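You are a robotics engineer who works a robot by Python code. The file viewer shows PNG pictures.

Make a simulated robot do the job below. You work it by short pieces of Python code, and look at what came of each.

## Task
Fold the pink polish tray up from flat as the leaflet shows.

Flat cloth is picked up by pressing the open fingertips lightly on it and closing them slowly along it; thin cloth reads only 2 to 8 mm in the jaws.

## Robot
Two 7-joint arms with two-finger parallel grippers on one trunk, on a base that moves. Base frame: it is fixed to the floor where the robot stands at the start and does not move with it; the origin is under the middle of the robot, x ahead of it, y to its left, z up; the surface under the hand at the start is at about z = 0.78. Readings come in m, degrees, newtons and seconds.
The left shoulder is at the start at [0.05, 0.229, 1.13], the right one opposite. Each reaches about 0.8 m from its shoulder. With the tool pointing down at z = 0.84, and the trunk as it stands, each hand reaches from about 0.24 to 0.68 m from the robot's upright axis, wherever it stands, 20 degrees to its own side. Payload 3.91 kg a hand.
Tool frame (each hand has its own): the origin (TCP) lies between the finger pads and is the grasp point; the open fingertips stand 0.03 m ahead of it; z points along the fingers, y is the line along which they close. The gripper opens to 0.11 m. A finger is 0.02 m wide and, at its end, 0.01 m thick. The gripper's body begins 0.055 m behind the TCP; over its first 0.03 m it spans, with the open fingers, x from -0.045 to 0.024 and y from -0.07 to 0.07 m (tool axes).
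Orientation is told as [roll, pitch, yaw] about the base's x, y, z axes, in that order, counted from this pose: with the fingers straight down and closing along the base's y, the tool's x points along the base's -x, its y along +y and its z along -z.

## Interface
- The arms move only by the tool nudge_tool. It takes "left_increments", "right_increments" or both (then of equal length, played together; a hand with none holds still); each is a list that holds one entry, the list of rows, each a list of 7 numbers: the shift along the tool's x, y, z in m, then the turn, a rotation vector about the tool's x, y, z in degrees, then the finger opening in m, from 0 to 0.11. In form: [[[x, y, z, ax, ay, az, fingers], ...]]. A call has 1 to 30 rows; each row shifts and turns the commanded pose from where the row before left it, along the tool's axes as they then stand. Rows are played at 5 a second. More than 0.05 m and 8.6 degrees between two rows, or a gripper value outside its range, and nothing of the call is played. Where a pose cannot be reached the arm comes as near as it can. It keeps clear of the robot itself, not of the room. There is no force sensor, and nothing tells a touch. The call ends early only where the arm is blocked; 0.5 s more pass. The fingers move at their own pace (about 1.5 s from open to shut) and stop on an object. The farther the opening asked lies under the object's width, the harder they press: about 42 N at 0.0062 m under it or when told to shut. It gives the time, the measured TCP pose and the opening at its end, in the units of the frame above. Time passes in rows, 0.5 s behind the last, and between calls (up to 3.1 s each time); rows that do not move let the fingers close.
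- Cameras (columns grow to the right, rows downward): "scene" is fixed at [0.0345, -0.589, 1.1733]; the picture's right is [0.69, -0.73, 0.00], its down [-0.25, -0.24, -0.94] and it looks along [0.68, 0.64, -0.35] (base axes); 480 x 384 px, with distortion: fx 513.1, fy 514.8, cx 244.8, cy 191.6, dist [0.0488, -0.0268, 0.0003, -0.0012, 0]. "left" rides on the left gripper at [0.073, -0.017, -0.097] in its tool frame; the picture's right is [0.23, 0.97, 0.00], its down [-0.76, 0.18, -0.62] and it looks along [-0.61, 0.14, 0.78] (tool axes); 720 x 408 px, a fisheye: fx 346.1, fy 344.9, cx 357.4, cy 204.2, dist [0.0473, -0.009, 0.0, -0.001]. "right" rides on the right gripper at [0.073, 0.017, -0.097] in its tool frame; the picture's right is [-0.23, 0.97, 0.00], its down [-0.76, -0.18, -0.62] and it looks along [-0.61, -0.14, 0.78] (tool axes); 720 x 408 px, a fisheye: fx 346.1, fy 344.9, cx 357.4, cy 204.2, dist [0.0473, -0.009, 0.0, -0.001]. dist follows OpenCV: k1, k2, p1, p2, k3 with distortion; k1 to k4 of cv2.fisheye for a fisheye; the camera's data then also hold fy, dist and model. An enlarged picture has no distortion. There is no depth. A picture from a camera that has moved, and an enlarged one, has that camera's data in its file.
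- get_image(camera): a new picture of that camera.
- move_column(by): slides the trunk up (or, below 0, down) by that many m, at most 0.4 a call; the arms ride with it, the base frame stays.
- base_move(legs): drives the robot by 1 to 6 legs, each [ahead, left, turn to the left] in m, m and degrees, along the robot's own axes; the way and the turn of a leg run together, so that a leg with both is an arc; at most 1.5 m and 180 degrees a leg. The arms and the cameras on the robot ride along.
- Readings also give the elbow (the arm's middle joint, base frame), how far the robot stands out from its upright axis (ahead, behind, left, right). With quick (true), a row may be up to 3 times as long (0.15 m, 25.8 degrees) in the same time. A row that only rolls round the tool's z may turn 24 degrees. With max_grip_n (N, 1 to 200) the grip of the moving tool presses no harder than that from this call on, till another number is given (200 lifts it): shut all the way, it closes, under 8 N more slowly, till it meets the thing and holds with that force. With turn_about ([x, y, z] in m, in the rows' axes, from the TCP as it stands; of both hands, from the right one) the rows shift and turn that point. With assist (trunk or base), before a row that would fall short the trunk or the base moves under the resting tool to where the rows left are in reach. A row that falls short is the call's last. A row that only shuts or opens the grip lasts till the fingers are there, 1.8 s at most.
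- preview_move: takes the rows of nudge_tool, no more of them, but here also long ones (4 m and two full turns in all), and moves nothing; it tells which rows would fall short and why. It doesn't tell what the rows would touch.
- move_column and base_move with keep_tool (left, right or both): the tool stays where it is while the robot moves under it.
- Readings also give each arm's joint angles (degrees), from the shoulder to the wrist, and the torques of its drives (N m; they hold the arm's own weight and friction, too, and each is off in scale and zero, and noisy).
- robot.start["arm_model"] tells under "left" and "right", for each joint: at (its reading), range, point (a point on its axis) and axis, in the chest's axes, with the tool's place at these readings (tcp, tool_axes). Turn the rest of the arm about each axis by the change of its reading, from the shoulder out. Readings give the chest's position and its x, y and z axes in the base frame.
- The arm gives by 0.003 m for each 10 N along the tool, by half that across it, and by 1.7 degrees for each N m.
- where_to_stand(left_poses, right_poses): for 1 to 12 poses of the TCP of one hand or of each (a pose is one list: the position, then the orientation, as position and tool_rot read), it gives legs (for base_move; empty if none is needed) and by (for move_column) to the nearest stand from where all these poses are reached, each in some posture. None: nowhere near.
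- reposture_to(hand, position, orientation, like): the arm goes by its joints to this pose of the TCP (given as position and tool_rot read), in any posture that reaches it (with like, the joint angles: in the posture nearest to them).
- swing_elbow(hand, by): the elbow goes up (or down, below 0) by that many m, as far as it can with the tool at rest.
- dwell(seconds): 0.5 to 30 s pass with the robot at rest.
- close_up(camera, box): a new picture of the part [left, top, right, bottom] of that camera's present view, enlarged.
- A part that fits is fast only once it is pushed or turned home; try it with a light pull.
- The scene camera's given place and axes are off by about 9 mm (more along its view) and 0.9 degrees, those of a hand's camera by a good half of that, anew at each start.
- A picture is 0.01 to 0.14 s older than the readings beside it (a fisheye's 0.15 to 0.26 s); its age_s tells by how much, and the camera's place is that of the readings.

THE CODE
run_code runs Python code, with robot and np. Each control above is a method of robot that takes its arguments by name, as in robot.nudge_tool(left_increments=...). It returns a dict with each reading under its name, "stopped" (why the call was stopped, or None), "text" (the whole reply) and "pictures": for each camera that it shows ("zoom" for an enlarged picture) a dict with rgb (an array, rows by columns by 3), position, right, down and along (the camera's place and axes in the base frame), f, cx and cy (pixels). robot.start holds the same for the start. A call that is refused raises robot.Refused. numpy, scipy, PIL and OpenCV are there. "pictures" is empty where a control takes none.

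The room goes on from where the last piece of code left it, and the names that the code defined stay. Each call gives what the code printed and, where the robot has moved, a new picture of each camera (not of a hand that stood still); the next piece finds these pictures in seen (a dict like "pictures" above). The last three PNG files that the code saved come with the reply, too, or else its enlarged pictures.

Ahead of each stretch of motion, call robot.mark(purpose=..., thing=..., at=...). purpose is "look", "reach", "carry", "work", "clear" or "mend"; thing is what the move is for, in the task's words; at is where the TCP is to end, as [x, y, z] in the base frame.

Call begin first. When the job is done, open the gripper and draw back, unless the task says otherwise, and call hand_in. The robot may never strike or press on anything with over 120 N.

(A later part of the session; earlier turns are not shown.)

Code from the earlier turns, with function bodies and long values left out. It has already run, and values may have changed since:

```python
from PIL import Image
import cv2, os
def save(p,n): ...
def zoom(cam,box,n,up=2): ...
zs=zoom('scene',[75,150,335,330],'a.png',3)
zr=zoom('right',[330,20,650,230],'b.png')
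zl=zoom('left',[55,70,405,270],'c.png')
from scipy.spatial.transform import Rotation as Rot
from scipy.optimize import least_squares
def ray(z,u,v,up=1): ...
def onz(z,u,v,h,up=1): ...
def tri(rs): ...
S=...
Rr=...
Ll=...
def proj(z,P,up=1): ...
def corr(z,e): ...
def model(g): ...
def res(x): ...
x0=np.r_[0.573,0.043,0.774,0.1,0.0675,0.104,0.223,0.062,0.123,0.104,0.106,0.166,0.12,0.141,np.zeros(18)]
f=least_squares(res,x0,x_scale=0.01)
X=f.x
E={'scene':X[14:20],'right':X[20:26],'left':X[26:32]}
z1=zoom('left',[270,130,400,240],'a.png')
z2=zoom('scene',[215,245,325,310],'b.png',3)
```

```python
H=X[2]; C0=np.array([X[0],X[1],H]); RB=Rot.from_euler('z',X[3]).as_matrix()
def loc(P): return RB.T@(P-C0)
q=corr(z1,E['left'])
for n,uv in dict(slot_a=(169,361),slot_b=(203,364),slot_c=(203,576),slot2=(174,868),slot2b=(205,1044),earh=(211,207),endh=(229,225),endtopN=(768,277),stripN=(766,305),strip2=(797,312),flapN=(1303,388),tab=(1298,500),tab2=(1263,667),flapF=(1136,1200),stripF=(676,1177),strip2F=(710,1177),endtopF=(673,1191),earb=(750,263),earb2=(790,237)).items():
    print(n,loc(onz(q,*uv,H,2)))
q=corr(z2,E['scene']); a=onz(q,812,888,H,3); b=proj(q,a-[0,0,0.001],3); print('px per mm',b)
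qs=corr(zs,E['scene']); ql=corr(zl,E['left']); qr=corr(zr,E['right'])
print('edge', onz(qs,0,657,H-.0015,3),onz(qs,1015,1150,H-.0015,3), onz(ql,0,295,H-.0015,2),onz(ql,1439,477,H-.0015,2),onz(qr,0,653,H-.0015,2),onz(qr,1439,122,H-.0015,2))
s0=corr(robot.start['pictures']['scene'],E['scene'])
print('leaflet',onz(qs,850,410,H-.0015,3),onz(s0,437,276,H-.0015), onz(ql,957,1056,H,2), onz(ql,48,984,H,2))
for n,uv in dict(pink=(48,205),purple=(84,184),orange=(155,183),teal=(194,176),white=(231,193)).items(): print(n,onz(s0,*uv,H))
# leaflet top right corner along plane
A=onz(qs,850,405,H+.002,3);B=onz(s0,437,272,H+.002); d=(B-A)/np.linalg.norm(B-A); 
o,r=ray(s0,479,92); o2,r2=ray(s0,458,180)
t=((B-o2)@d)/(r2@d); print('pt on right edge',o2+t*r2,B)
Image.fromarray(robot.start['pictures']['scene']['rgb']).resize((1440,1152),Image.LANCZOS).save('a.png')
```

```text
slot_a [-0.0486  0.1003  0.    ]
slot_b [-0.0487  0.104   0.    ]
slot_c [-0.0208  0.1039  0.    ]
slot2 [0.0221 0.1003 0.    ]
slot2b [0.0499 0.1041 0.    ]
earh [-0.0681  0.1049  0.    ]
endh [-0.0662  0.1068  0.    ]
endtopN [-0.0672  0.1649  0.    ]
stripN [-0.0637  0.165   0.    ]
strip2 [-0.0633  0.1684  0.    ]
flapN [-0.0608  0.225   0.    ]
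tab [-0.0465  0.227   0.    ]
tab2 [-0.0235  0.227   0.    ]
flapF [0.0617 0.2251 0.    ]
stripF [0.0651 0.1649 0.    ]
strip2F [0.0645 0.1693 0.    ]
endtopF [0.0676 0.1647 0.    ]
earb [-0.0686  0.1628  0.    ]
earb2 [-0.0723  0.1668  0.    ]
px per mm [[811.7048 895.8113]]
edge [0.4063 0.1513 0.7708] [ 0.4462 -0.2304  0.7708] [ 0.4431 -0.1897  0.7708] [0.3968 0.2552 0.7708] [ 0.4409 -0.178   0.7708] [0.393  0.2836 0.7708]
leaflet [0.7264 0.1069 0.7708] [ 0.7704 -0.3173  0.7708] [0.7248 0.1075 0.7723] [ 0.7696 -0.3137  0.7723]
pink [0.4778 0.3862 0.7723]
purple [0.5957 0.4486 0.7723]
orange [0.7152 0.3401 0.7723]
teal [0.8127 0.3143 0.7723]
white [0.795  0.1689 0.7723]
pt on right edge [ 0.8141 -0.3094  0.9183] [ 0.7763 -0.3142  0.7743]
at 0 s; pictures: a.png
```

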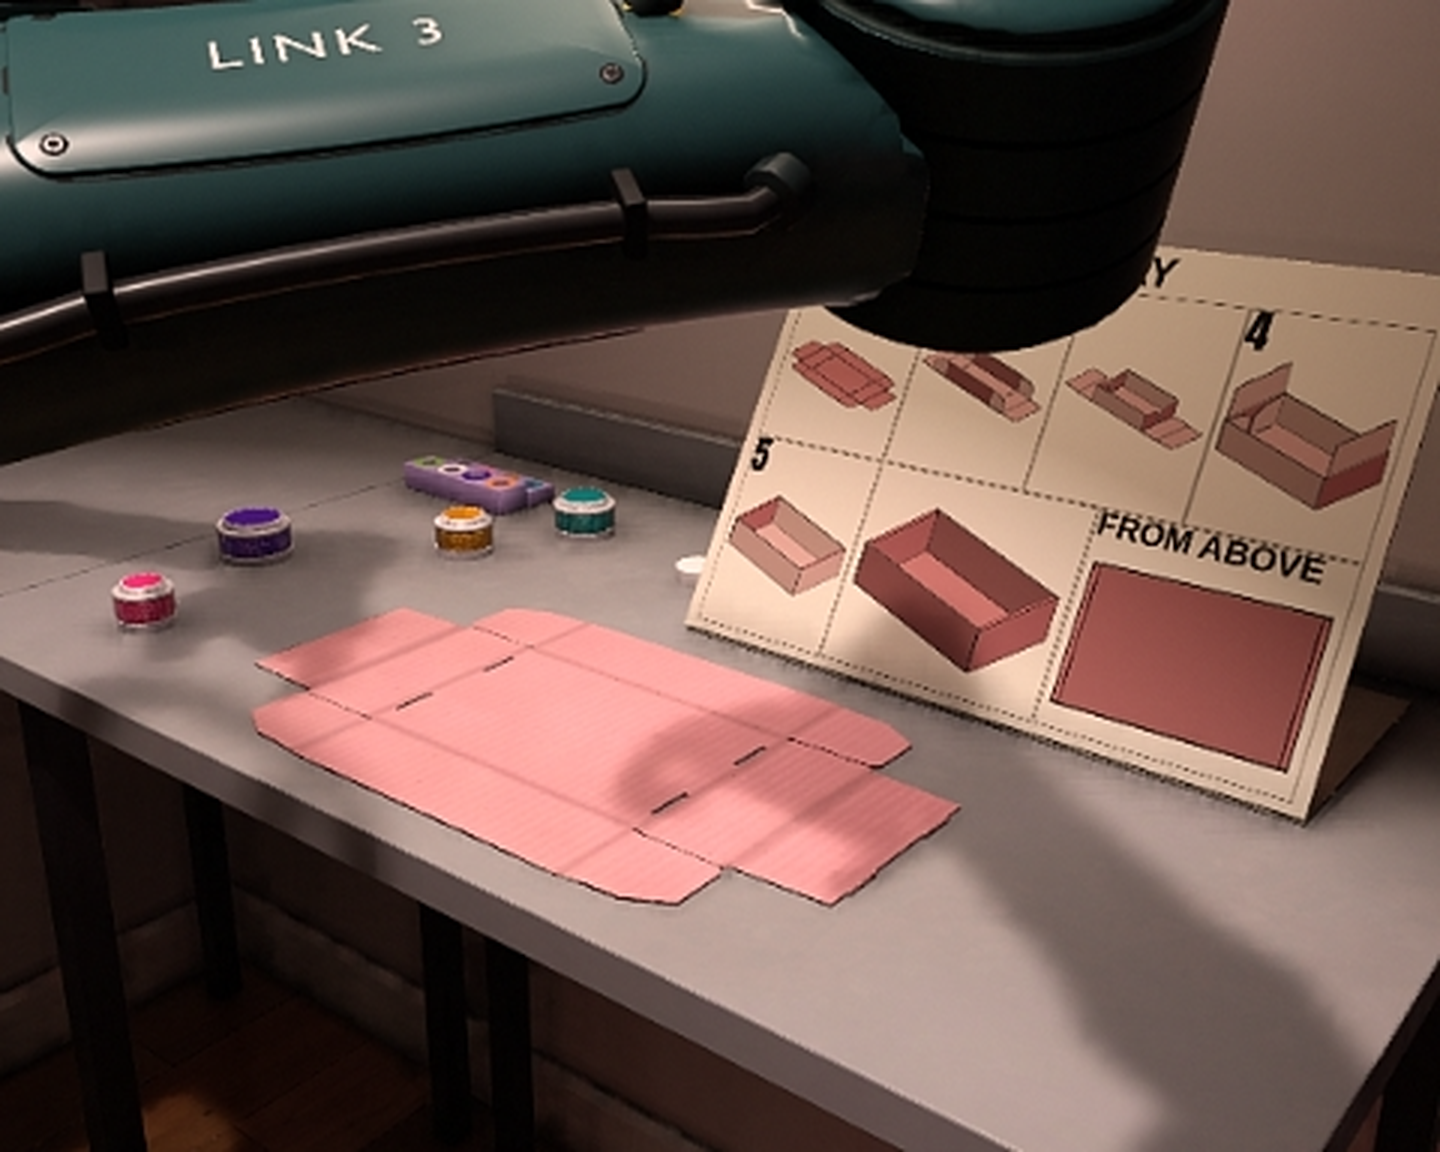

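```python
print('feet',onz(qr,740,190,0,2),onz(ql,640,165,0,2))
l0=corr(robot.start['pictures']['left'],E['left']); r0=corr(robot.start['pictures']['right'],E['right'])
print(onz(l0,428,28,0),onz(l0,182,12,0),onz(r0,295,45,0))
def W(u,v,h=0): return C0+RB@np.array([u,v,h])
Y=np.degrees(X[3])
lp=[[*W(0.095,0.05,0.03),0,0,Y-90],[*W(-0.095,0.05,0.03),0,0,Y-90],[*W(0,0.2,0.03),0,0,Y]]
rp=[[*W(0,-0.09,0.03),0,0,Y],[*W(0,-0.2,0.03),0,0,Y],[*W(0.09,-0.15,0.05),0,0,Y]]
r=robot.where_to_stand(left_poses=lp,right_poses=rp); print(r['text'])
print(W(-0.46,0))
```

```text
feet [0.4284 0.4287 0.    ] [ 0.5122 -0.3618  0.    ]
[0.42   0.4393 0.    ] [ 0.51   -0.3613  0.    ] [ 0.5208 -0.3762  0.    ]
legs: [[0.225, 0.0, 0.0]]
by: 0.0
[ 0.1151 -0.0027  0.7723]
at 0 s; pictures: scene
```

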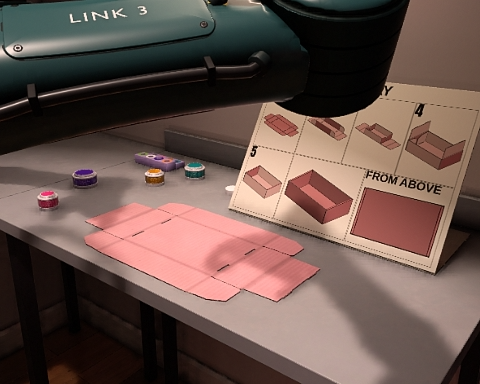

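```python
robot.mark(purpose='reach',thing='pink polish tray',at=[0.53,-0.09,1.108])
st=robot.base_move(legs=[[0.15,-0.008,5.7]]); print(st['text'])
```

```text
time: 1.7
left_position: [0.4972, 0.2304, 1.0414]
left_tool_rot: [0.1, -0.1, 5.7]
left_width: 0.1099
left_joint angles: [100.1, 52.7, -81.3, 120.9, 104.1, -101.1, 70.0]
left_joint torques: [10.03, -0.47, 5.57, -1.44, 0.02, -0.08, -0.05]
left_elbow: [0.3552, 0.4854, 1.1657]
right_position: [0.5557, -0.0904, 1.1073]
right_tool_rot: [0.0, 0.1, 5.7]
right_width: 0.1102
right_joint angles: [96.1, 34.0, -65.3, 106.5, -76.1, 115.2, -103.3]
right_joint torques: [8.25, 0.04, 4.31, -1.49, -0.07, -0.06, -0.01]
right_elbow: [0.5009, -0.3554, 1.1683]
trunk travel left (down, up): [-0.35, 0.153]
robot x, y, heading: [0.1491, -0.0001, 5.6]
stands out: [0.441, 0.295, 0.526, 0.455]
chest position: [0.1497, 0.0003, 1.1295]
chest axes: [[0.9952, 0.0983, -0.0003], [-0.0983, 0.9952, 0.0], [0.0003, 0.0, 1.0]]
at 2 s; pictures: scene, right, left
```

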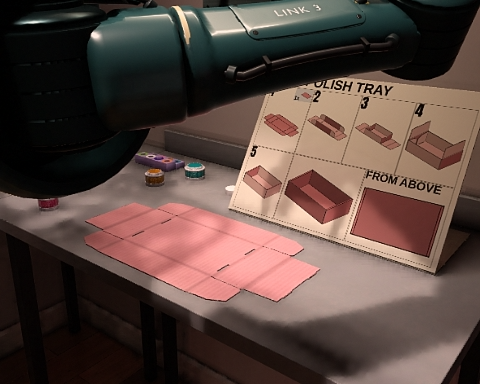

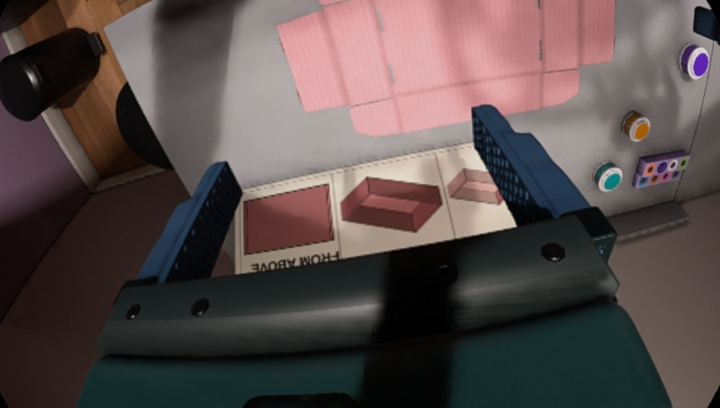

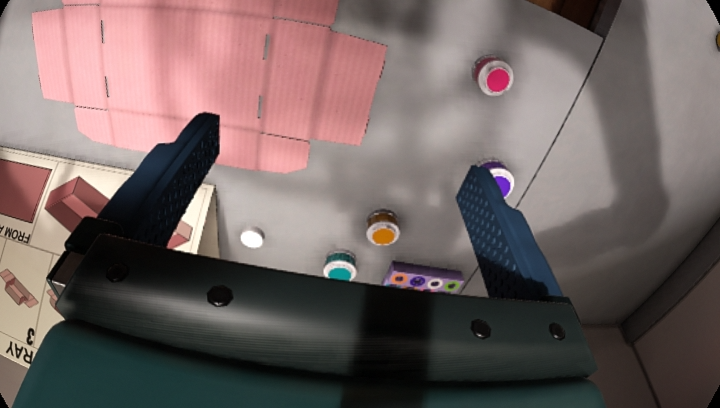

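```python
zoom('scene',[265,72,355,144],'a.png',3)
zl2=zoom('left',[25,0,400,190],'b.png')
zr2=zoom('right',[265,0,630,150],'c.png')
```

```text
at 2 s; pictures: a.png, b.png, c.png
```

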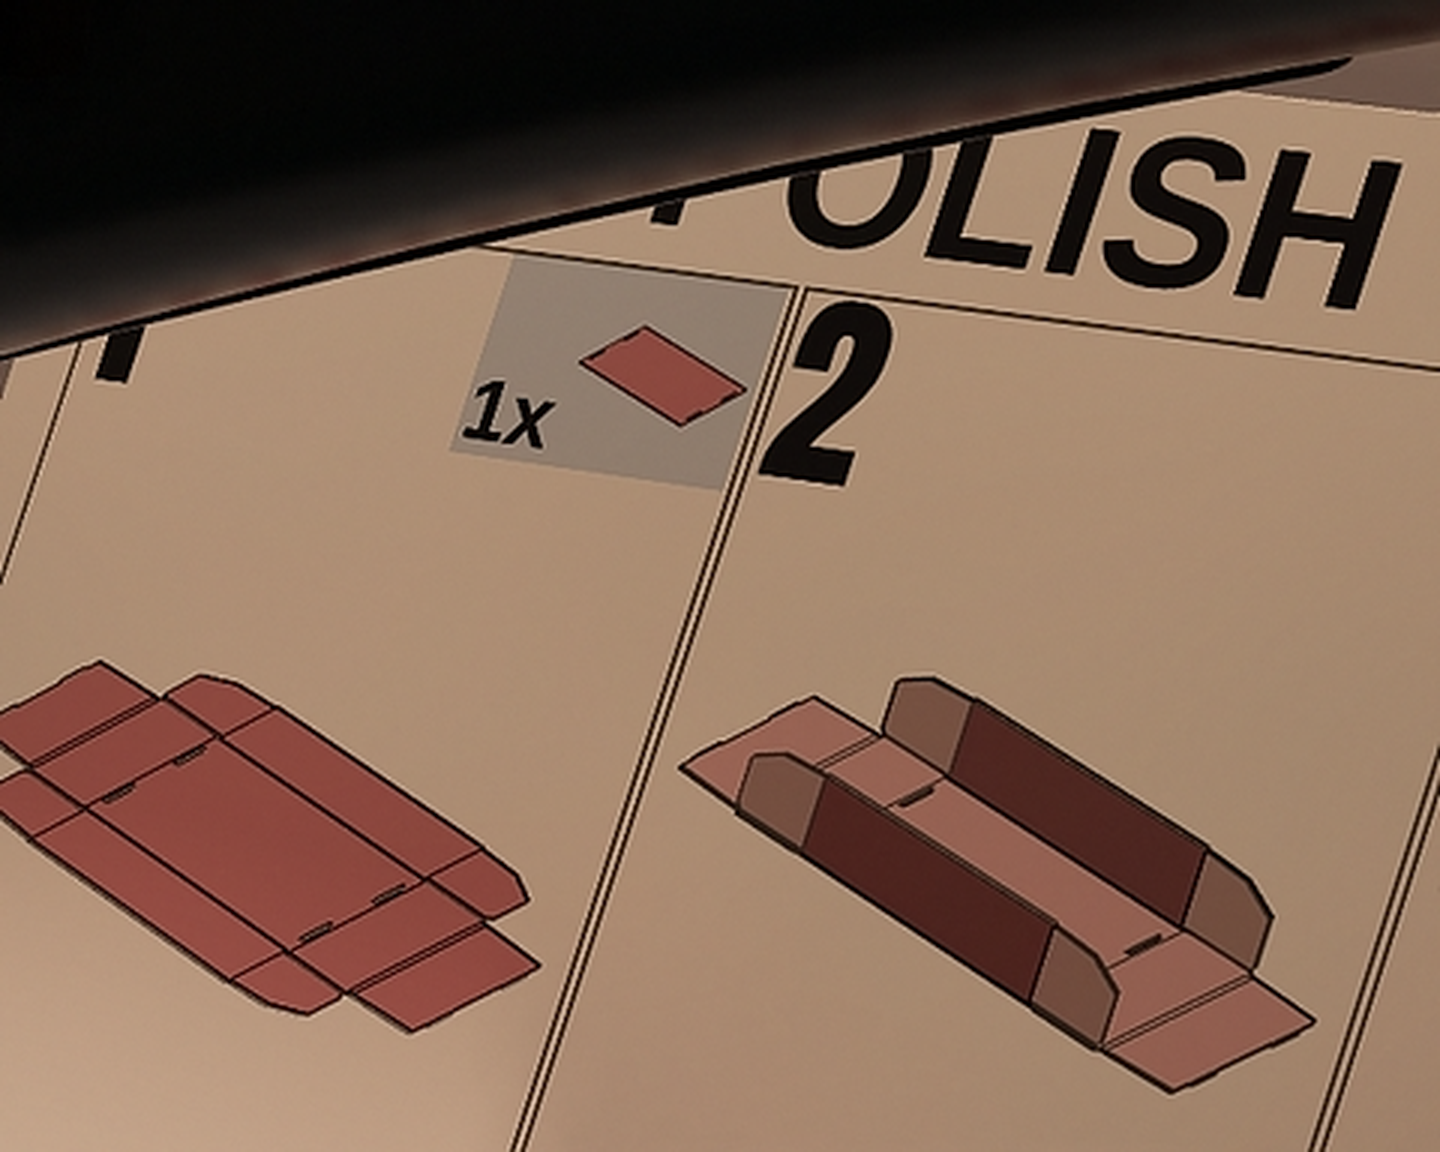

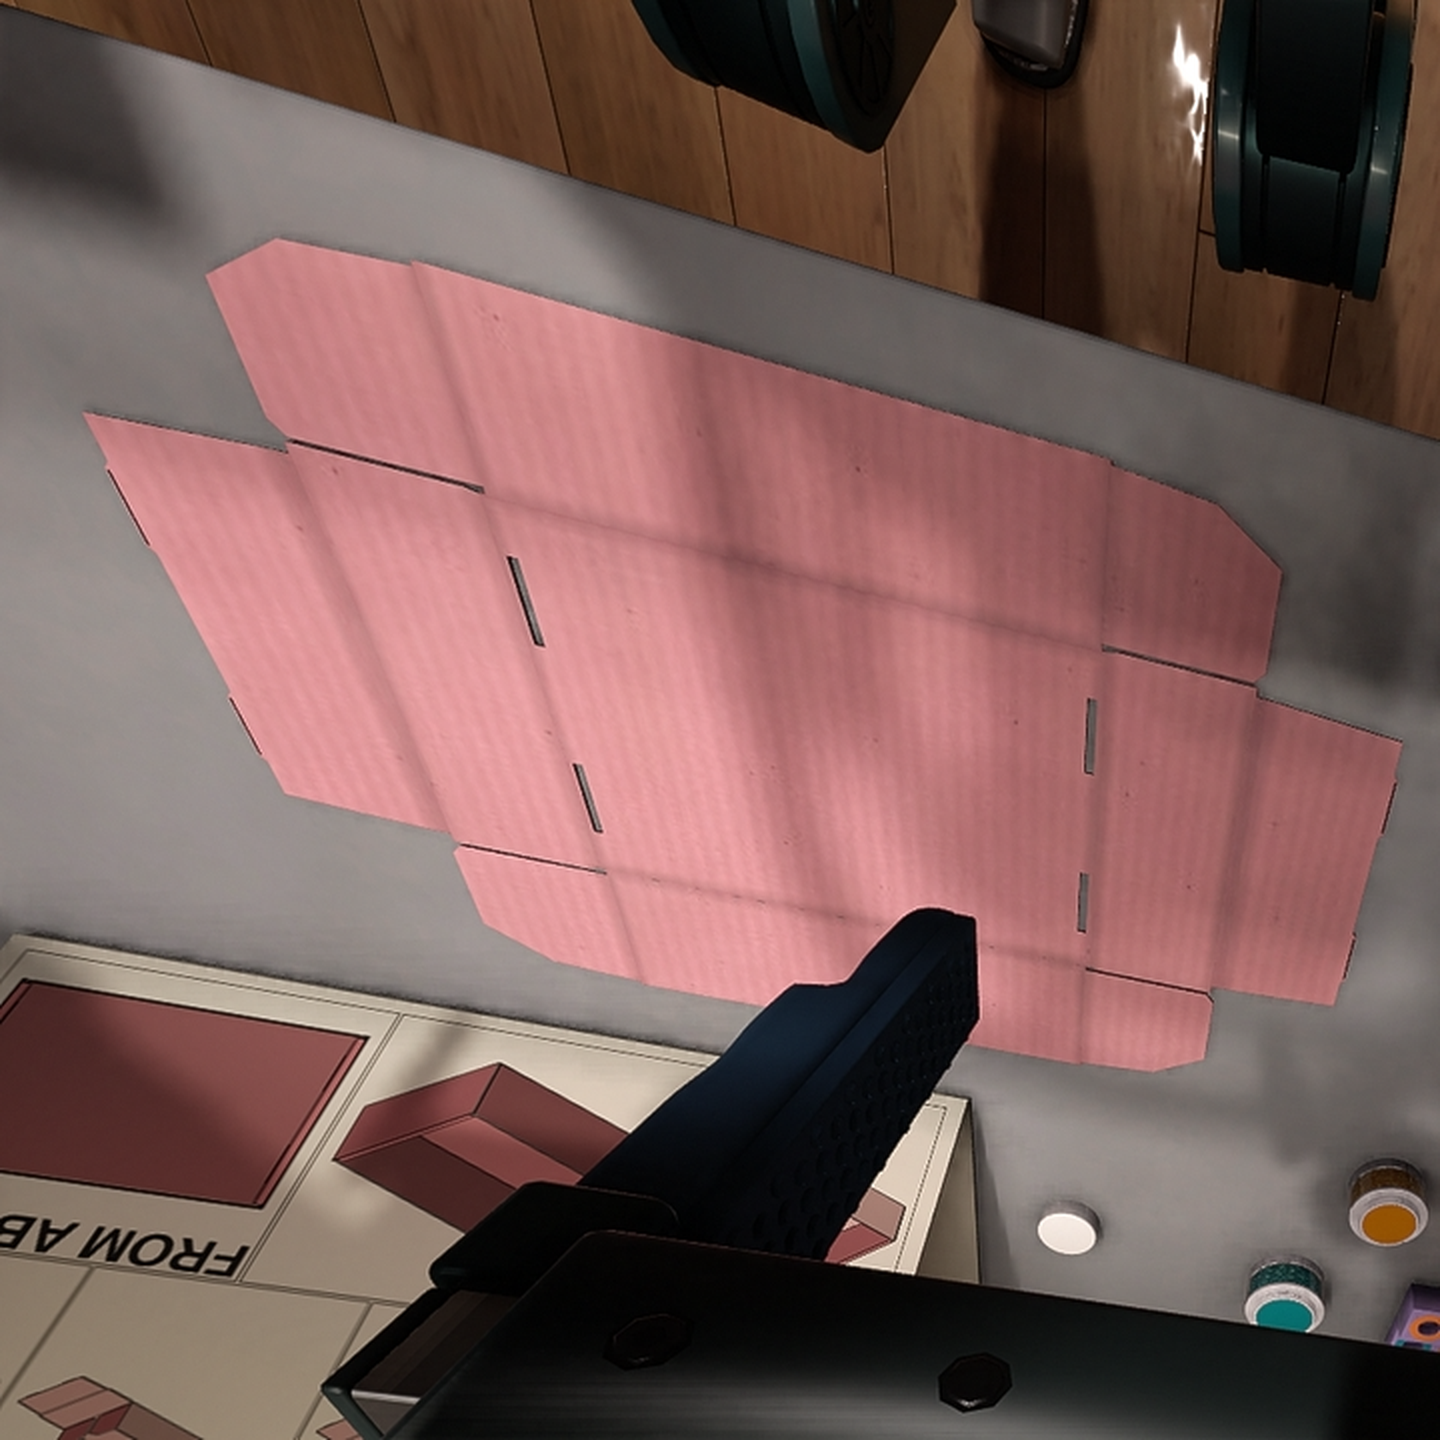

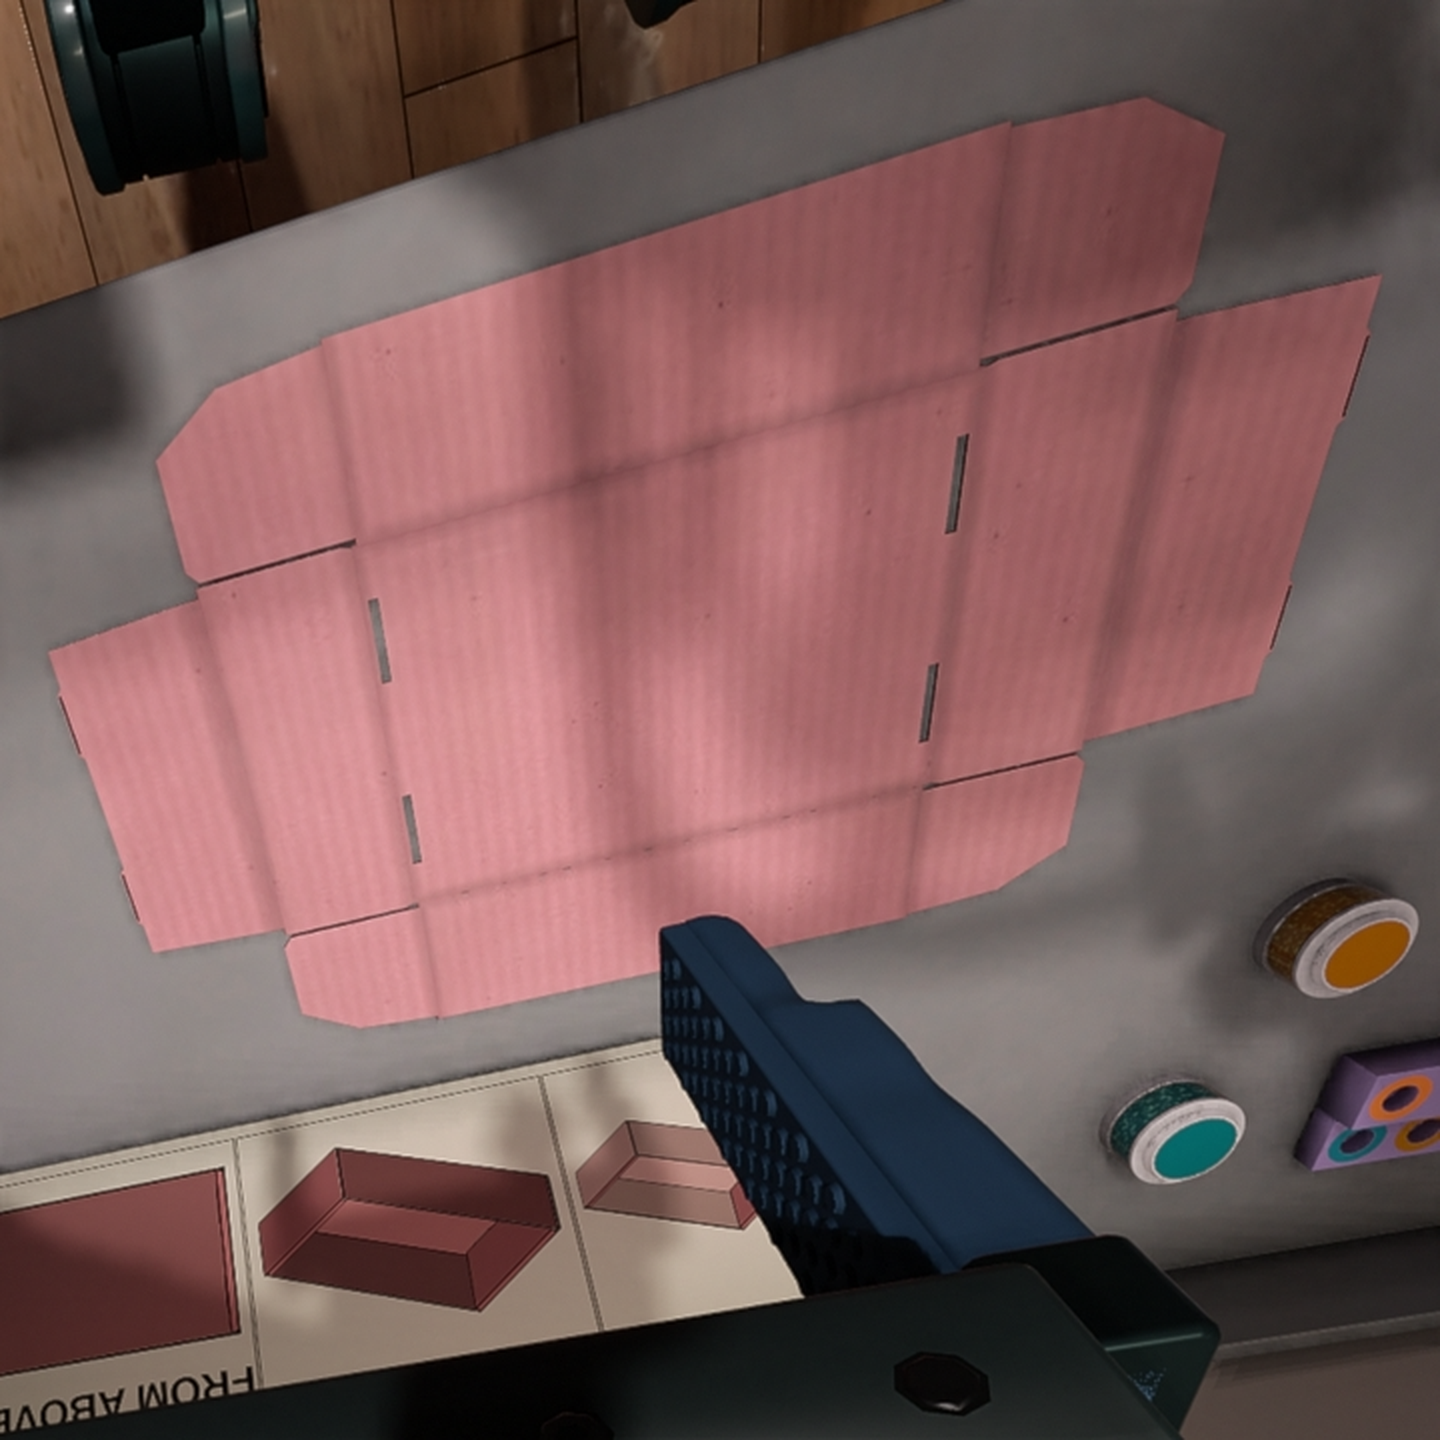

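```python
L2=dict(NR=(483,490),NL=(1102,649),FL=(1087,969),FR=(606,873),RtN=(82,411),RtF=(285,793),LtN=(1403,742),LtF=(1334,1005),NwR=(412,261),NwL=(1112,459),FwR=(644,984),eNR1=(205,274),eNR2=(276,238),eNL1=(1282,571),eNL2=(1217,502),eFL1=(1204,1059),eFL2=(1154,1071),eFR1=(484,923),eFR2=(554,961))
R2=dict(NR=(356,542),NL=(981,363),FL=(923,788),FR=(418,906),RtN=(48,652),RtF=(153,952),LtN=(1382,274),LtF=(1254,693),NwR=(321,340),NwL=(1012,121),FwR=(438,1018),FwL=(905,916),eNR1=(156,460),eNR2=(215,389),eNL1=(1225,133),eNL2=(1146,97),eFL1=(1066,846),eFL2=(997,889),eFR1=(302,1016),eFR2=(359,1027))
OBS=[('scene',zs,S,3),('right',zr,Rr,2),('left',zl,Ll,2),('left',zl2,L2,2),('right',zr2,R2,2)]
CI={'scene':0,'right':1,'left':2}
def bundle():
    global X,E,H,C0,RB,Y
    def res(x):
        cx,cy,h,yaw=x[:4]; m=model(x[4:14]); R=Rot.from_euler('z',yaw).as_matrix(); r=[]
        for i in range(3):
            e=x[14+6*i:20+6*i]; s=1 if i==0 else 0.55
            r+=list(e[:3]/(0.005*s))+list(e[3:]/(np.radians(0.52)*s))
        for j,(c,z,D,up) in enumerate(OBS):
            n=x[32+6*j:38+6*j]; q=corr(z,x[14+6*CI[c]:20+6*CI[c]]+n)
            r+=list(n[:3]/0.0005)+list(n[3:]/np.radians(0.08))
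            P=np.array([np.array([cx,cy,h])+R@np.array([*m[k],0]) for k in D])
            r+=list(((proj(q,P,up)-np.array(list(D.values())))/1.5).ravel())
        return np.array(r)
    f=least_squares(res,np.r_[X[:32],np.zeros(6*len(OBS))],x_scale=0.01); X=f.x
    print(X[:4],np.degrees(X[3])); print(X[4:14]); print(X[14:32].reshape(3,6)); print(np.sqrt(np.mean(f.fun**2)))
    print(np.sqrt(np.diag(np.linalg.inv(f.jac.T@f.jac)))[:6])
    E={'scene':X[14:20],'right':X[20:26],'left':X[26:32]}
    H=X[2]; C0=np.array([X[0],X[1],H]); RB=Rot.from_euler('z',X[3]).as_matrix(); Y=np.degrees(X[3])
bundle()
R0=np.diag([-1.,1,-1])
def rpy2R(a): return Rot.from_euler('xyz',a,degrees=True).as_matrix()@R0
def R2rpy(R): return Rot.from_matrix(R@R0.T).as_euler('xyz',degrees=True)
CMD={h:[np.array(st[h+'_position']),rpy2R(st[h+'_tool_rot']),0.11] for h in('left','right')}
def ori(yaw=0,tu=0,tv=0):
    # yaw in tray frame, then lean: body towards +u by tu, towards +v by tv (deg)
    return RB@Rot.from_rotvec(np.radians([-tv,tu,0])).as_matrix()@Rot.from_euler('z',yaw,degrees=True).as_matrix()@R0
def pose(uvh,R,w,off=(0,0,0.03)):
    return [W(*uvh)-R@np.array(off,float),R,w]
def interp(a,b,n,ease=False):
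    rv=Rot.from_matrix(a[1].T@b[1]).as_rotvec(); out=[]
    for i in range(1,n+1):
        t=i/n
        if ease: t=0.5*t+0.5*t*t*(3-2*t)
        out.append([a[0]+(b[0]-a[0])*t,a[1]@Rot.from_rotvec(rv*t).as_matrix(),a[2]+(b[2]-a[2])*t])
    return out
def nrows(a,b,ds=0.03,da=6):
    return max(1,int(np.ceil(max(np.linalg.norm(b[0]-a[0])/ds,np.degrees(Rot.from_matrix(a[1].T@b[1]).magnitude())/da)-1e-6)))
def path(start,ps,ds=0.03,da=6):
    out=[];a=start
    for b in ps: out+=interp(a,b,nrows(a,b,ds,da)); a=b
    return out
def rows(start,ps):
    out=[];a=start
    for b in ps:
        out.append([*map(float,a[1].T@(b[0]-a[0])),*map(float,np.degrees(Rot.from_matrix(a[1].T@b[1]).as_rotvec())),float(np.clip(b[2],0,0.11))]); a=b
    return out
def args(left,right):
    n=max(len(left or []),len(right or [])); kw={}
    for h,p in(('left',left),('right',right)):
        if p: p=list(p)+[p[-1]]*(n-len(p)); kw[h+'_increments']=[rows(CMD[h],p)]
    return kw
def pre(left=None,right=None):
    r=robot.preview_move(**args(left,right)); print(r['text']); return r
def report(r):
    print('t',r['time'],'stopped',r['stopped'])
    for h in('left','right'):
        p=np.array(r[h+'_position']);R=rpy2R(r[h+'_tool_rot'])
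        print(h,'tip',loc(p+R[:,2]*.03),'err mm',1000*RB.T@(p-CMD[h][0]),'rot err',RB.T@np.degrees(Rot.from_matrix(R@CMD[h][1].T).as_rotvec()),'w',r[h+'_width'])
        print('   q',r[h+'_joint angles'],'tq',r[h+'_joint torques'])
def go(left=None,right=None,**k):
    global st
    st=robot.nudge_tool(**args(left,right),**k)
    for h,p in(('left',left),('right',right)):
        if p: CMD[h]=p[-1]
    if st['stopped']: print(st['text'])
    report(st); return st
# approach
pr=pose((0,-0.09,0.02),ori(0),0.11)
RN=ori(-90,tu=-2)
print(RB.T@RN)
```

```text
[0.5729 0.0438 0.773  0.1016] 5.823865484695384
[0.0679 0.1048 0.2244 0.0611 0.1234 0.1043 0.1063 0.1663 0.1198 0.1414]
[[ 0.0032 -0.0089  0.0013 -0.0081 -0.0022 -0.0121]
 [-0.0008  0.0012 -0.0003  0.0038  0.0023  0.0046]
 [ 0.0012 -0.0037  0.0014  0.0011 -0.0023  0.0026]]
0.6406712064651734
[0.0021 0.0019 0.0024 0.0026 0.0003 0.0004]
[[-0.      0.9994  0.0349]
 [ 1.      0.     -0.    ]
 [-0.      0.0349 -0.9994]]
at 2 s; pictures: none, as the robot has not moved
```

```python
wl=0.07; RN=ori(-90,tu=-2.5)
pl=pose((-0.129,0.055,0.02),RN,wl,(0,-wl/2,0.03))
pr=pose((0,-0.09,0.02),ori(0),0.11)
Lp=interp(CMD['left'],pl,14,True); Rp=interp(CMD['right'],pr,14,True)
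r=pre(Lp,Rp)
```

```text
every row is in reach
at 2 s; pictures: scene
```

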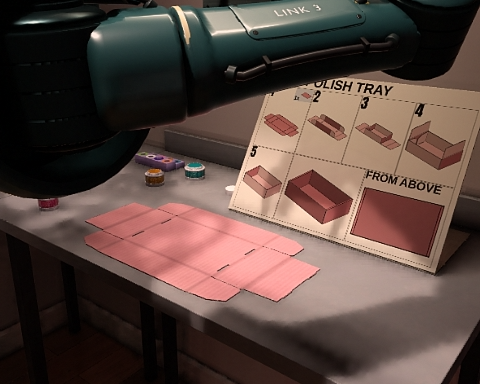

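```python
robot.mark(purpose='reach',thing='pink polish tray, near side wall',at=list(map(float,pl[0])))
go(Lp,Rp); print(st['text'])
```

```text
t 5.1 stopped None
left tip [-0.0936  0.0532  0.0205] err mm [ 0.4727 -1.8622 -1.0082] rot err [ 0.1002  0.0998 -0.2238] w 0.0702
   q [77.8, 26.8, -101.3, 119.3, 69.5, -81.3, 5.3] tq [10.53, -0.46, 5.5, 1.39, -0.07, -0.14, 0.05]
right tip [ 0.0024 -0.0907  0.0209] err mm [ 2.44   -0.6785  0.89  ] rot err [ 0.0001  0.1    -0.1239] w 0.1102
   q [78.9, 29.4, -97.7, 101.0, -102.1, 79.1, -106.6] tq [8.94, 0.31, 4.64, 1.84, -0.04, -0.06, 0.05]
time: 5.1
left_position: [0.4731, 0.087, 0.8235]
left_tool_rot: [2.4, 0.1, -84.4]
left_width: 0.0702
left_joint angles: [77.8, 26.8, -101.3, 119.3, 69.5, -81.3, 5.3]
left_joint torques: [10.53, -0.46, 5.5, 1.39, -0.07, -0.14, 0.05]
left_elbow: [0.4405, 0.3809, 1.0673]
right_position: [0.5845, -0.0462, 0.8239]
right_tool_rot: [0.0, 0.1, 5.7]
right_width: 0.1102
right_joint angles: [78.9, 29.4, -97.7, 101.0, -102.1, 79.1, -106.6]
right_joint torques: [8.94, 0.31, 4.64, 1.84, -0.04, -0.06, 0.05]
right_elbow: [0.5075, -0.3309, 1.0745]
left joints allow a turn about the tool's z of: [180.0, -190.0]
right joints allow a turn about the tool's z of: [300.0, -60.0]
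trunk travel left (down, up): [-0.35, 0.153]
robot x, y, heading: [0.1503, 0.0017, 5.5]
stands out: [0.472, 0.295, 0.412, 0.425]
chest position: [0.1503, 0.0004, 1.1308]
chest axes: [[0.9951, 0.0985, 0.0], [-0.0985, 0.9951, 0.0001], [0.0, -0.0001, 1.0]]
at 5 s; pictures: scene, right, left
```

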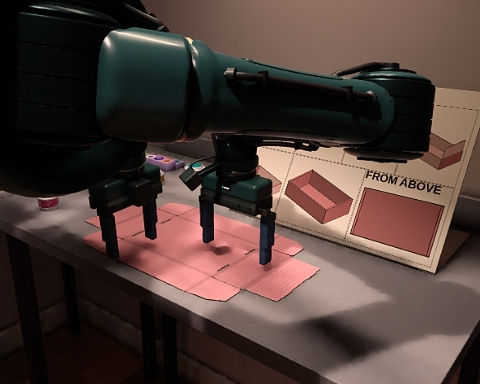

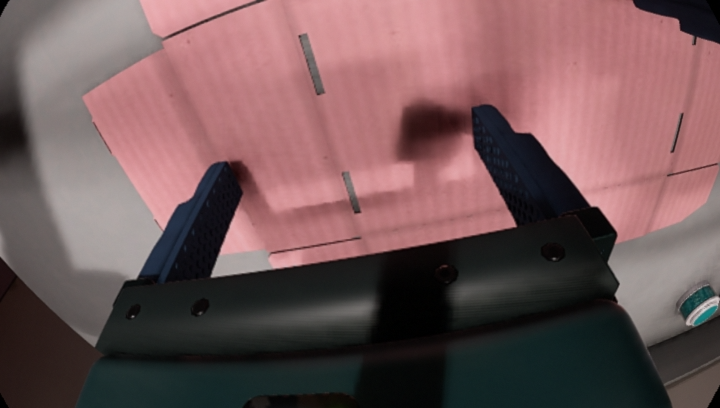

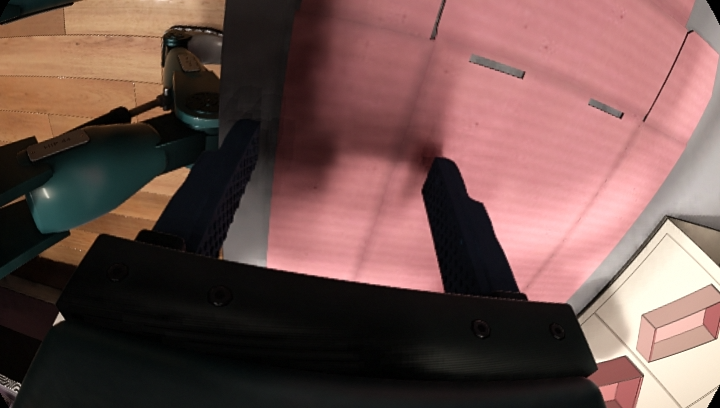

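```python
r=robot.get_image(camera='left'); print(r['text']); print({k:v for k,v in r['pictures']['left'].items() if k!='rgb'}); print({k:v for k,v in seen['left'].items() if k!='rgb'})
zl3=zoom('left',[240,0,715,200],'a.png')
zr3=zoom('right',[60,0,400,280],'b.png')
zs3=zoom('scene',[75,160,335,310],'c.png',3)
```

```text
taken
{'position': array([0.4441, 0.1571, 0.9201]), 'right': array([0.9458, 0.3221, 0.0414]), 'down': array([ 0.2256, -0.7434,  0.6297]), 'along': array([ 0.2336, -0.5862, -0.7757]), 'f': 346.1, 'cx': 357.4, 'cy': 204.2, 'fy': 344.9, 'dist': array([ 0.0473, -0.009 ,  0.    , -0.001 ]), 'model': 'fisheye', 'age_s': 0.197}
{'position': array([0.4441, 0.1571, 0.9201]), 'right': array([0.9458, 0.3221, 0.0414]), 'down': array([ 0.2256, -0.7434,  0.6297]), 'along': array([ 0.2336, -0.5862, -0.7757]), 'f': 346.1, 'cx': 357.4, 'cy': 204.2, 'fy': 344.9, 'dist': array([ 0.0473, -0.009 ,  0.    , -0.001 ]), 'model': 'fisheye', 'age_s': 0.197}
at 5 s; pictures: a.png, b.png, c.png
```

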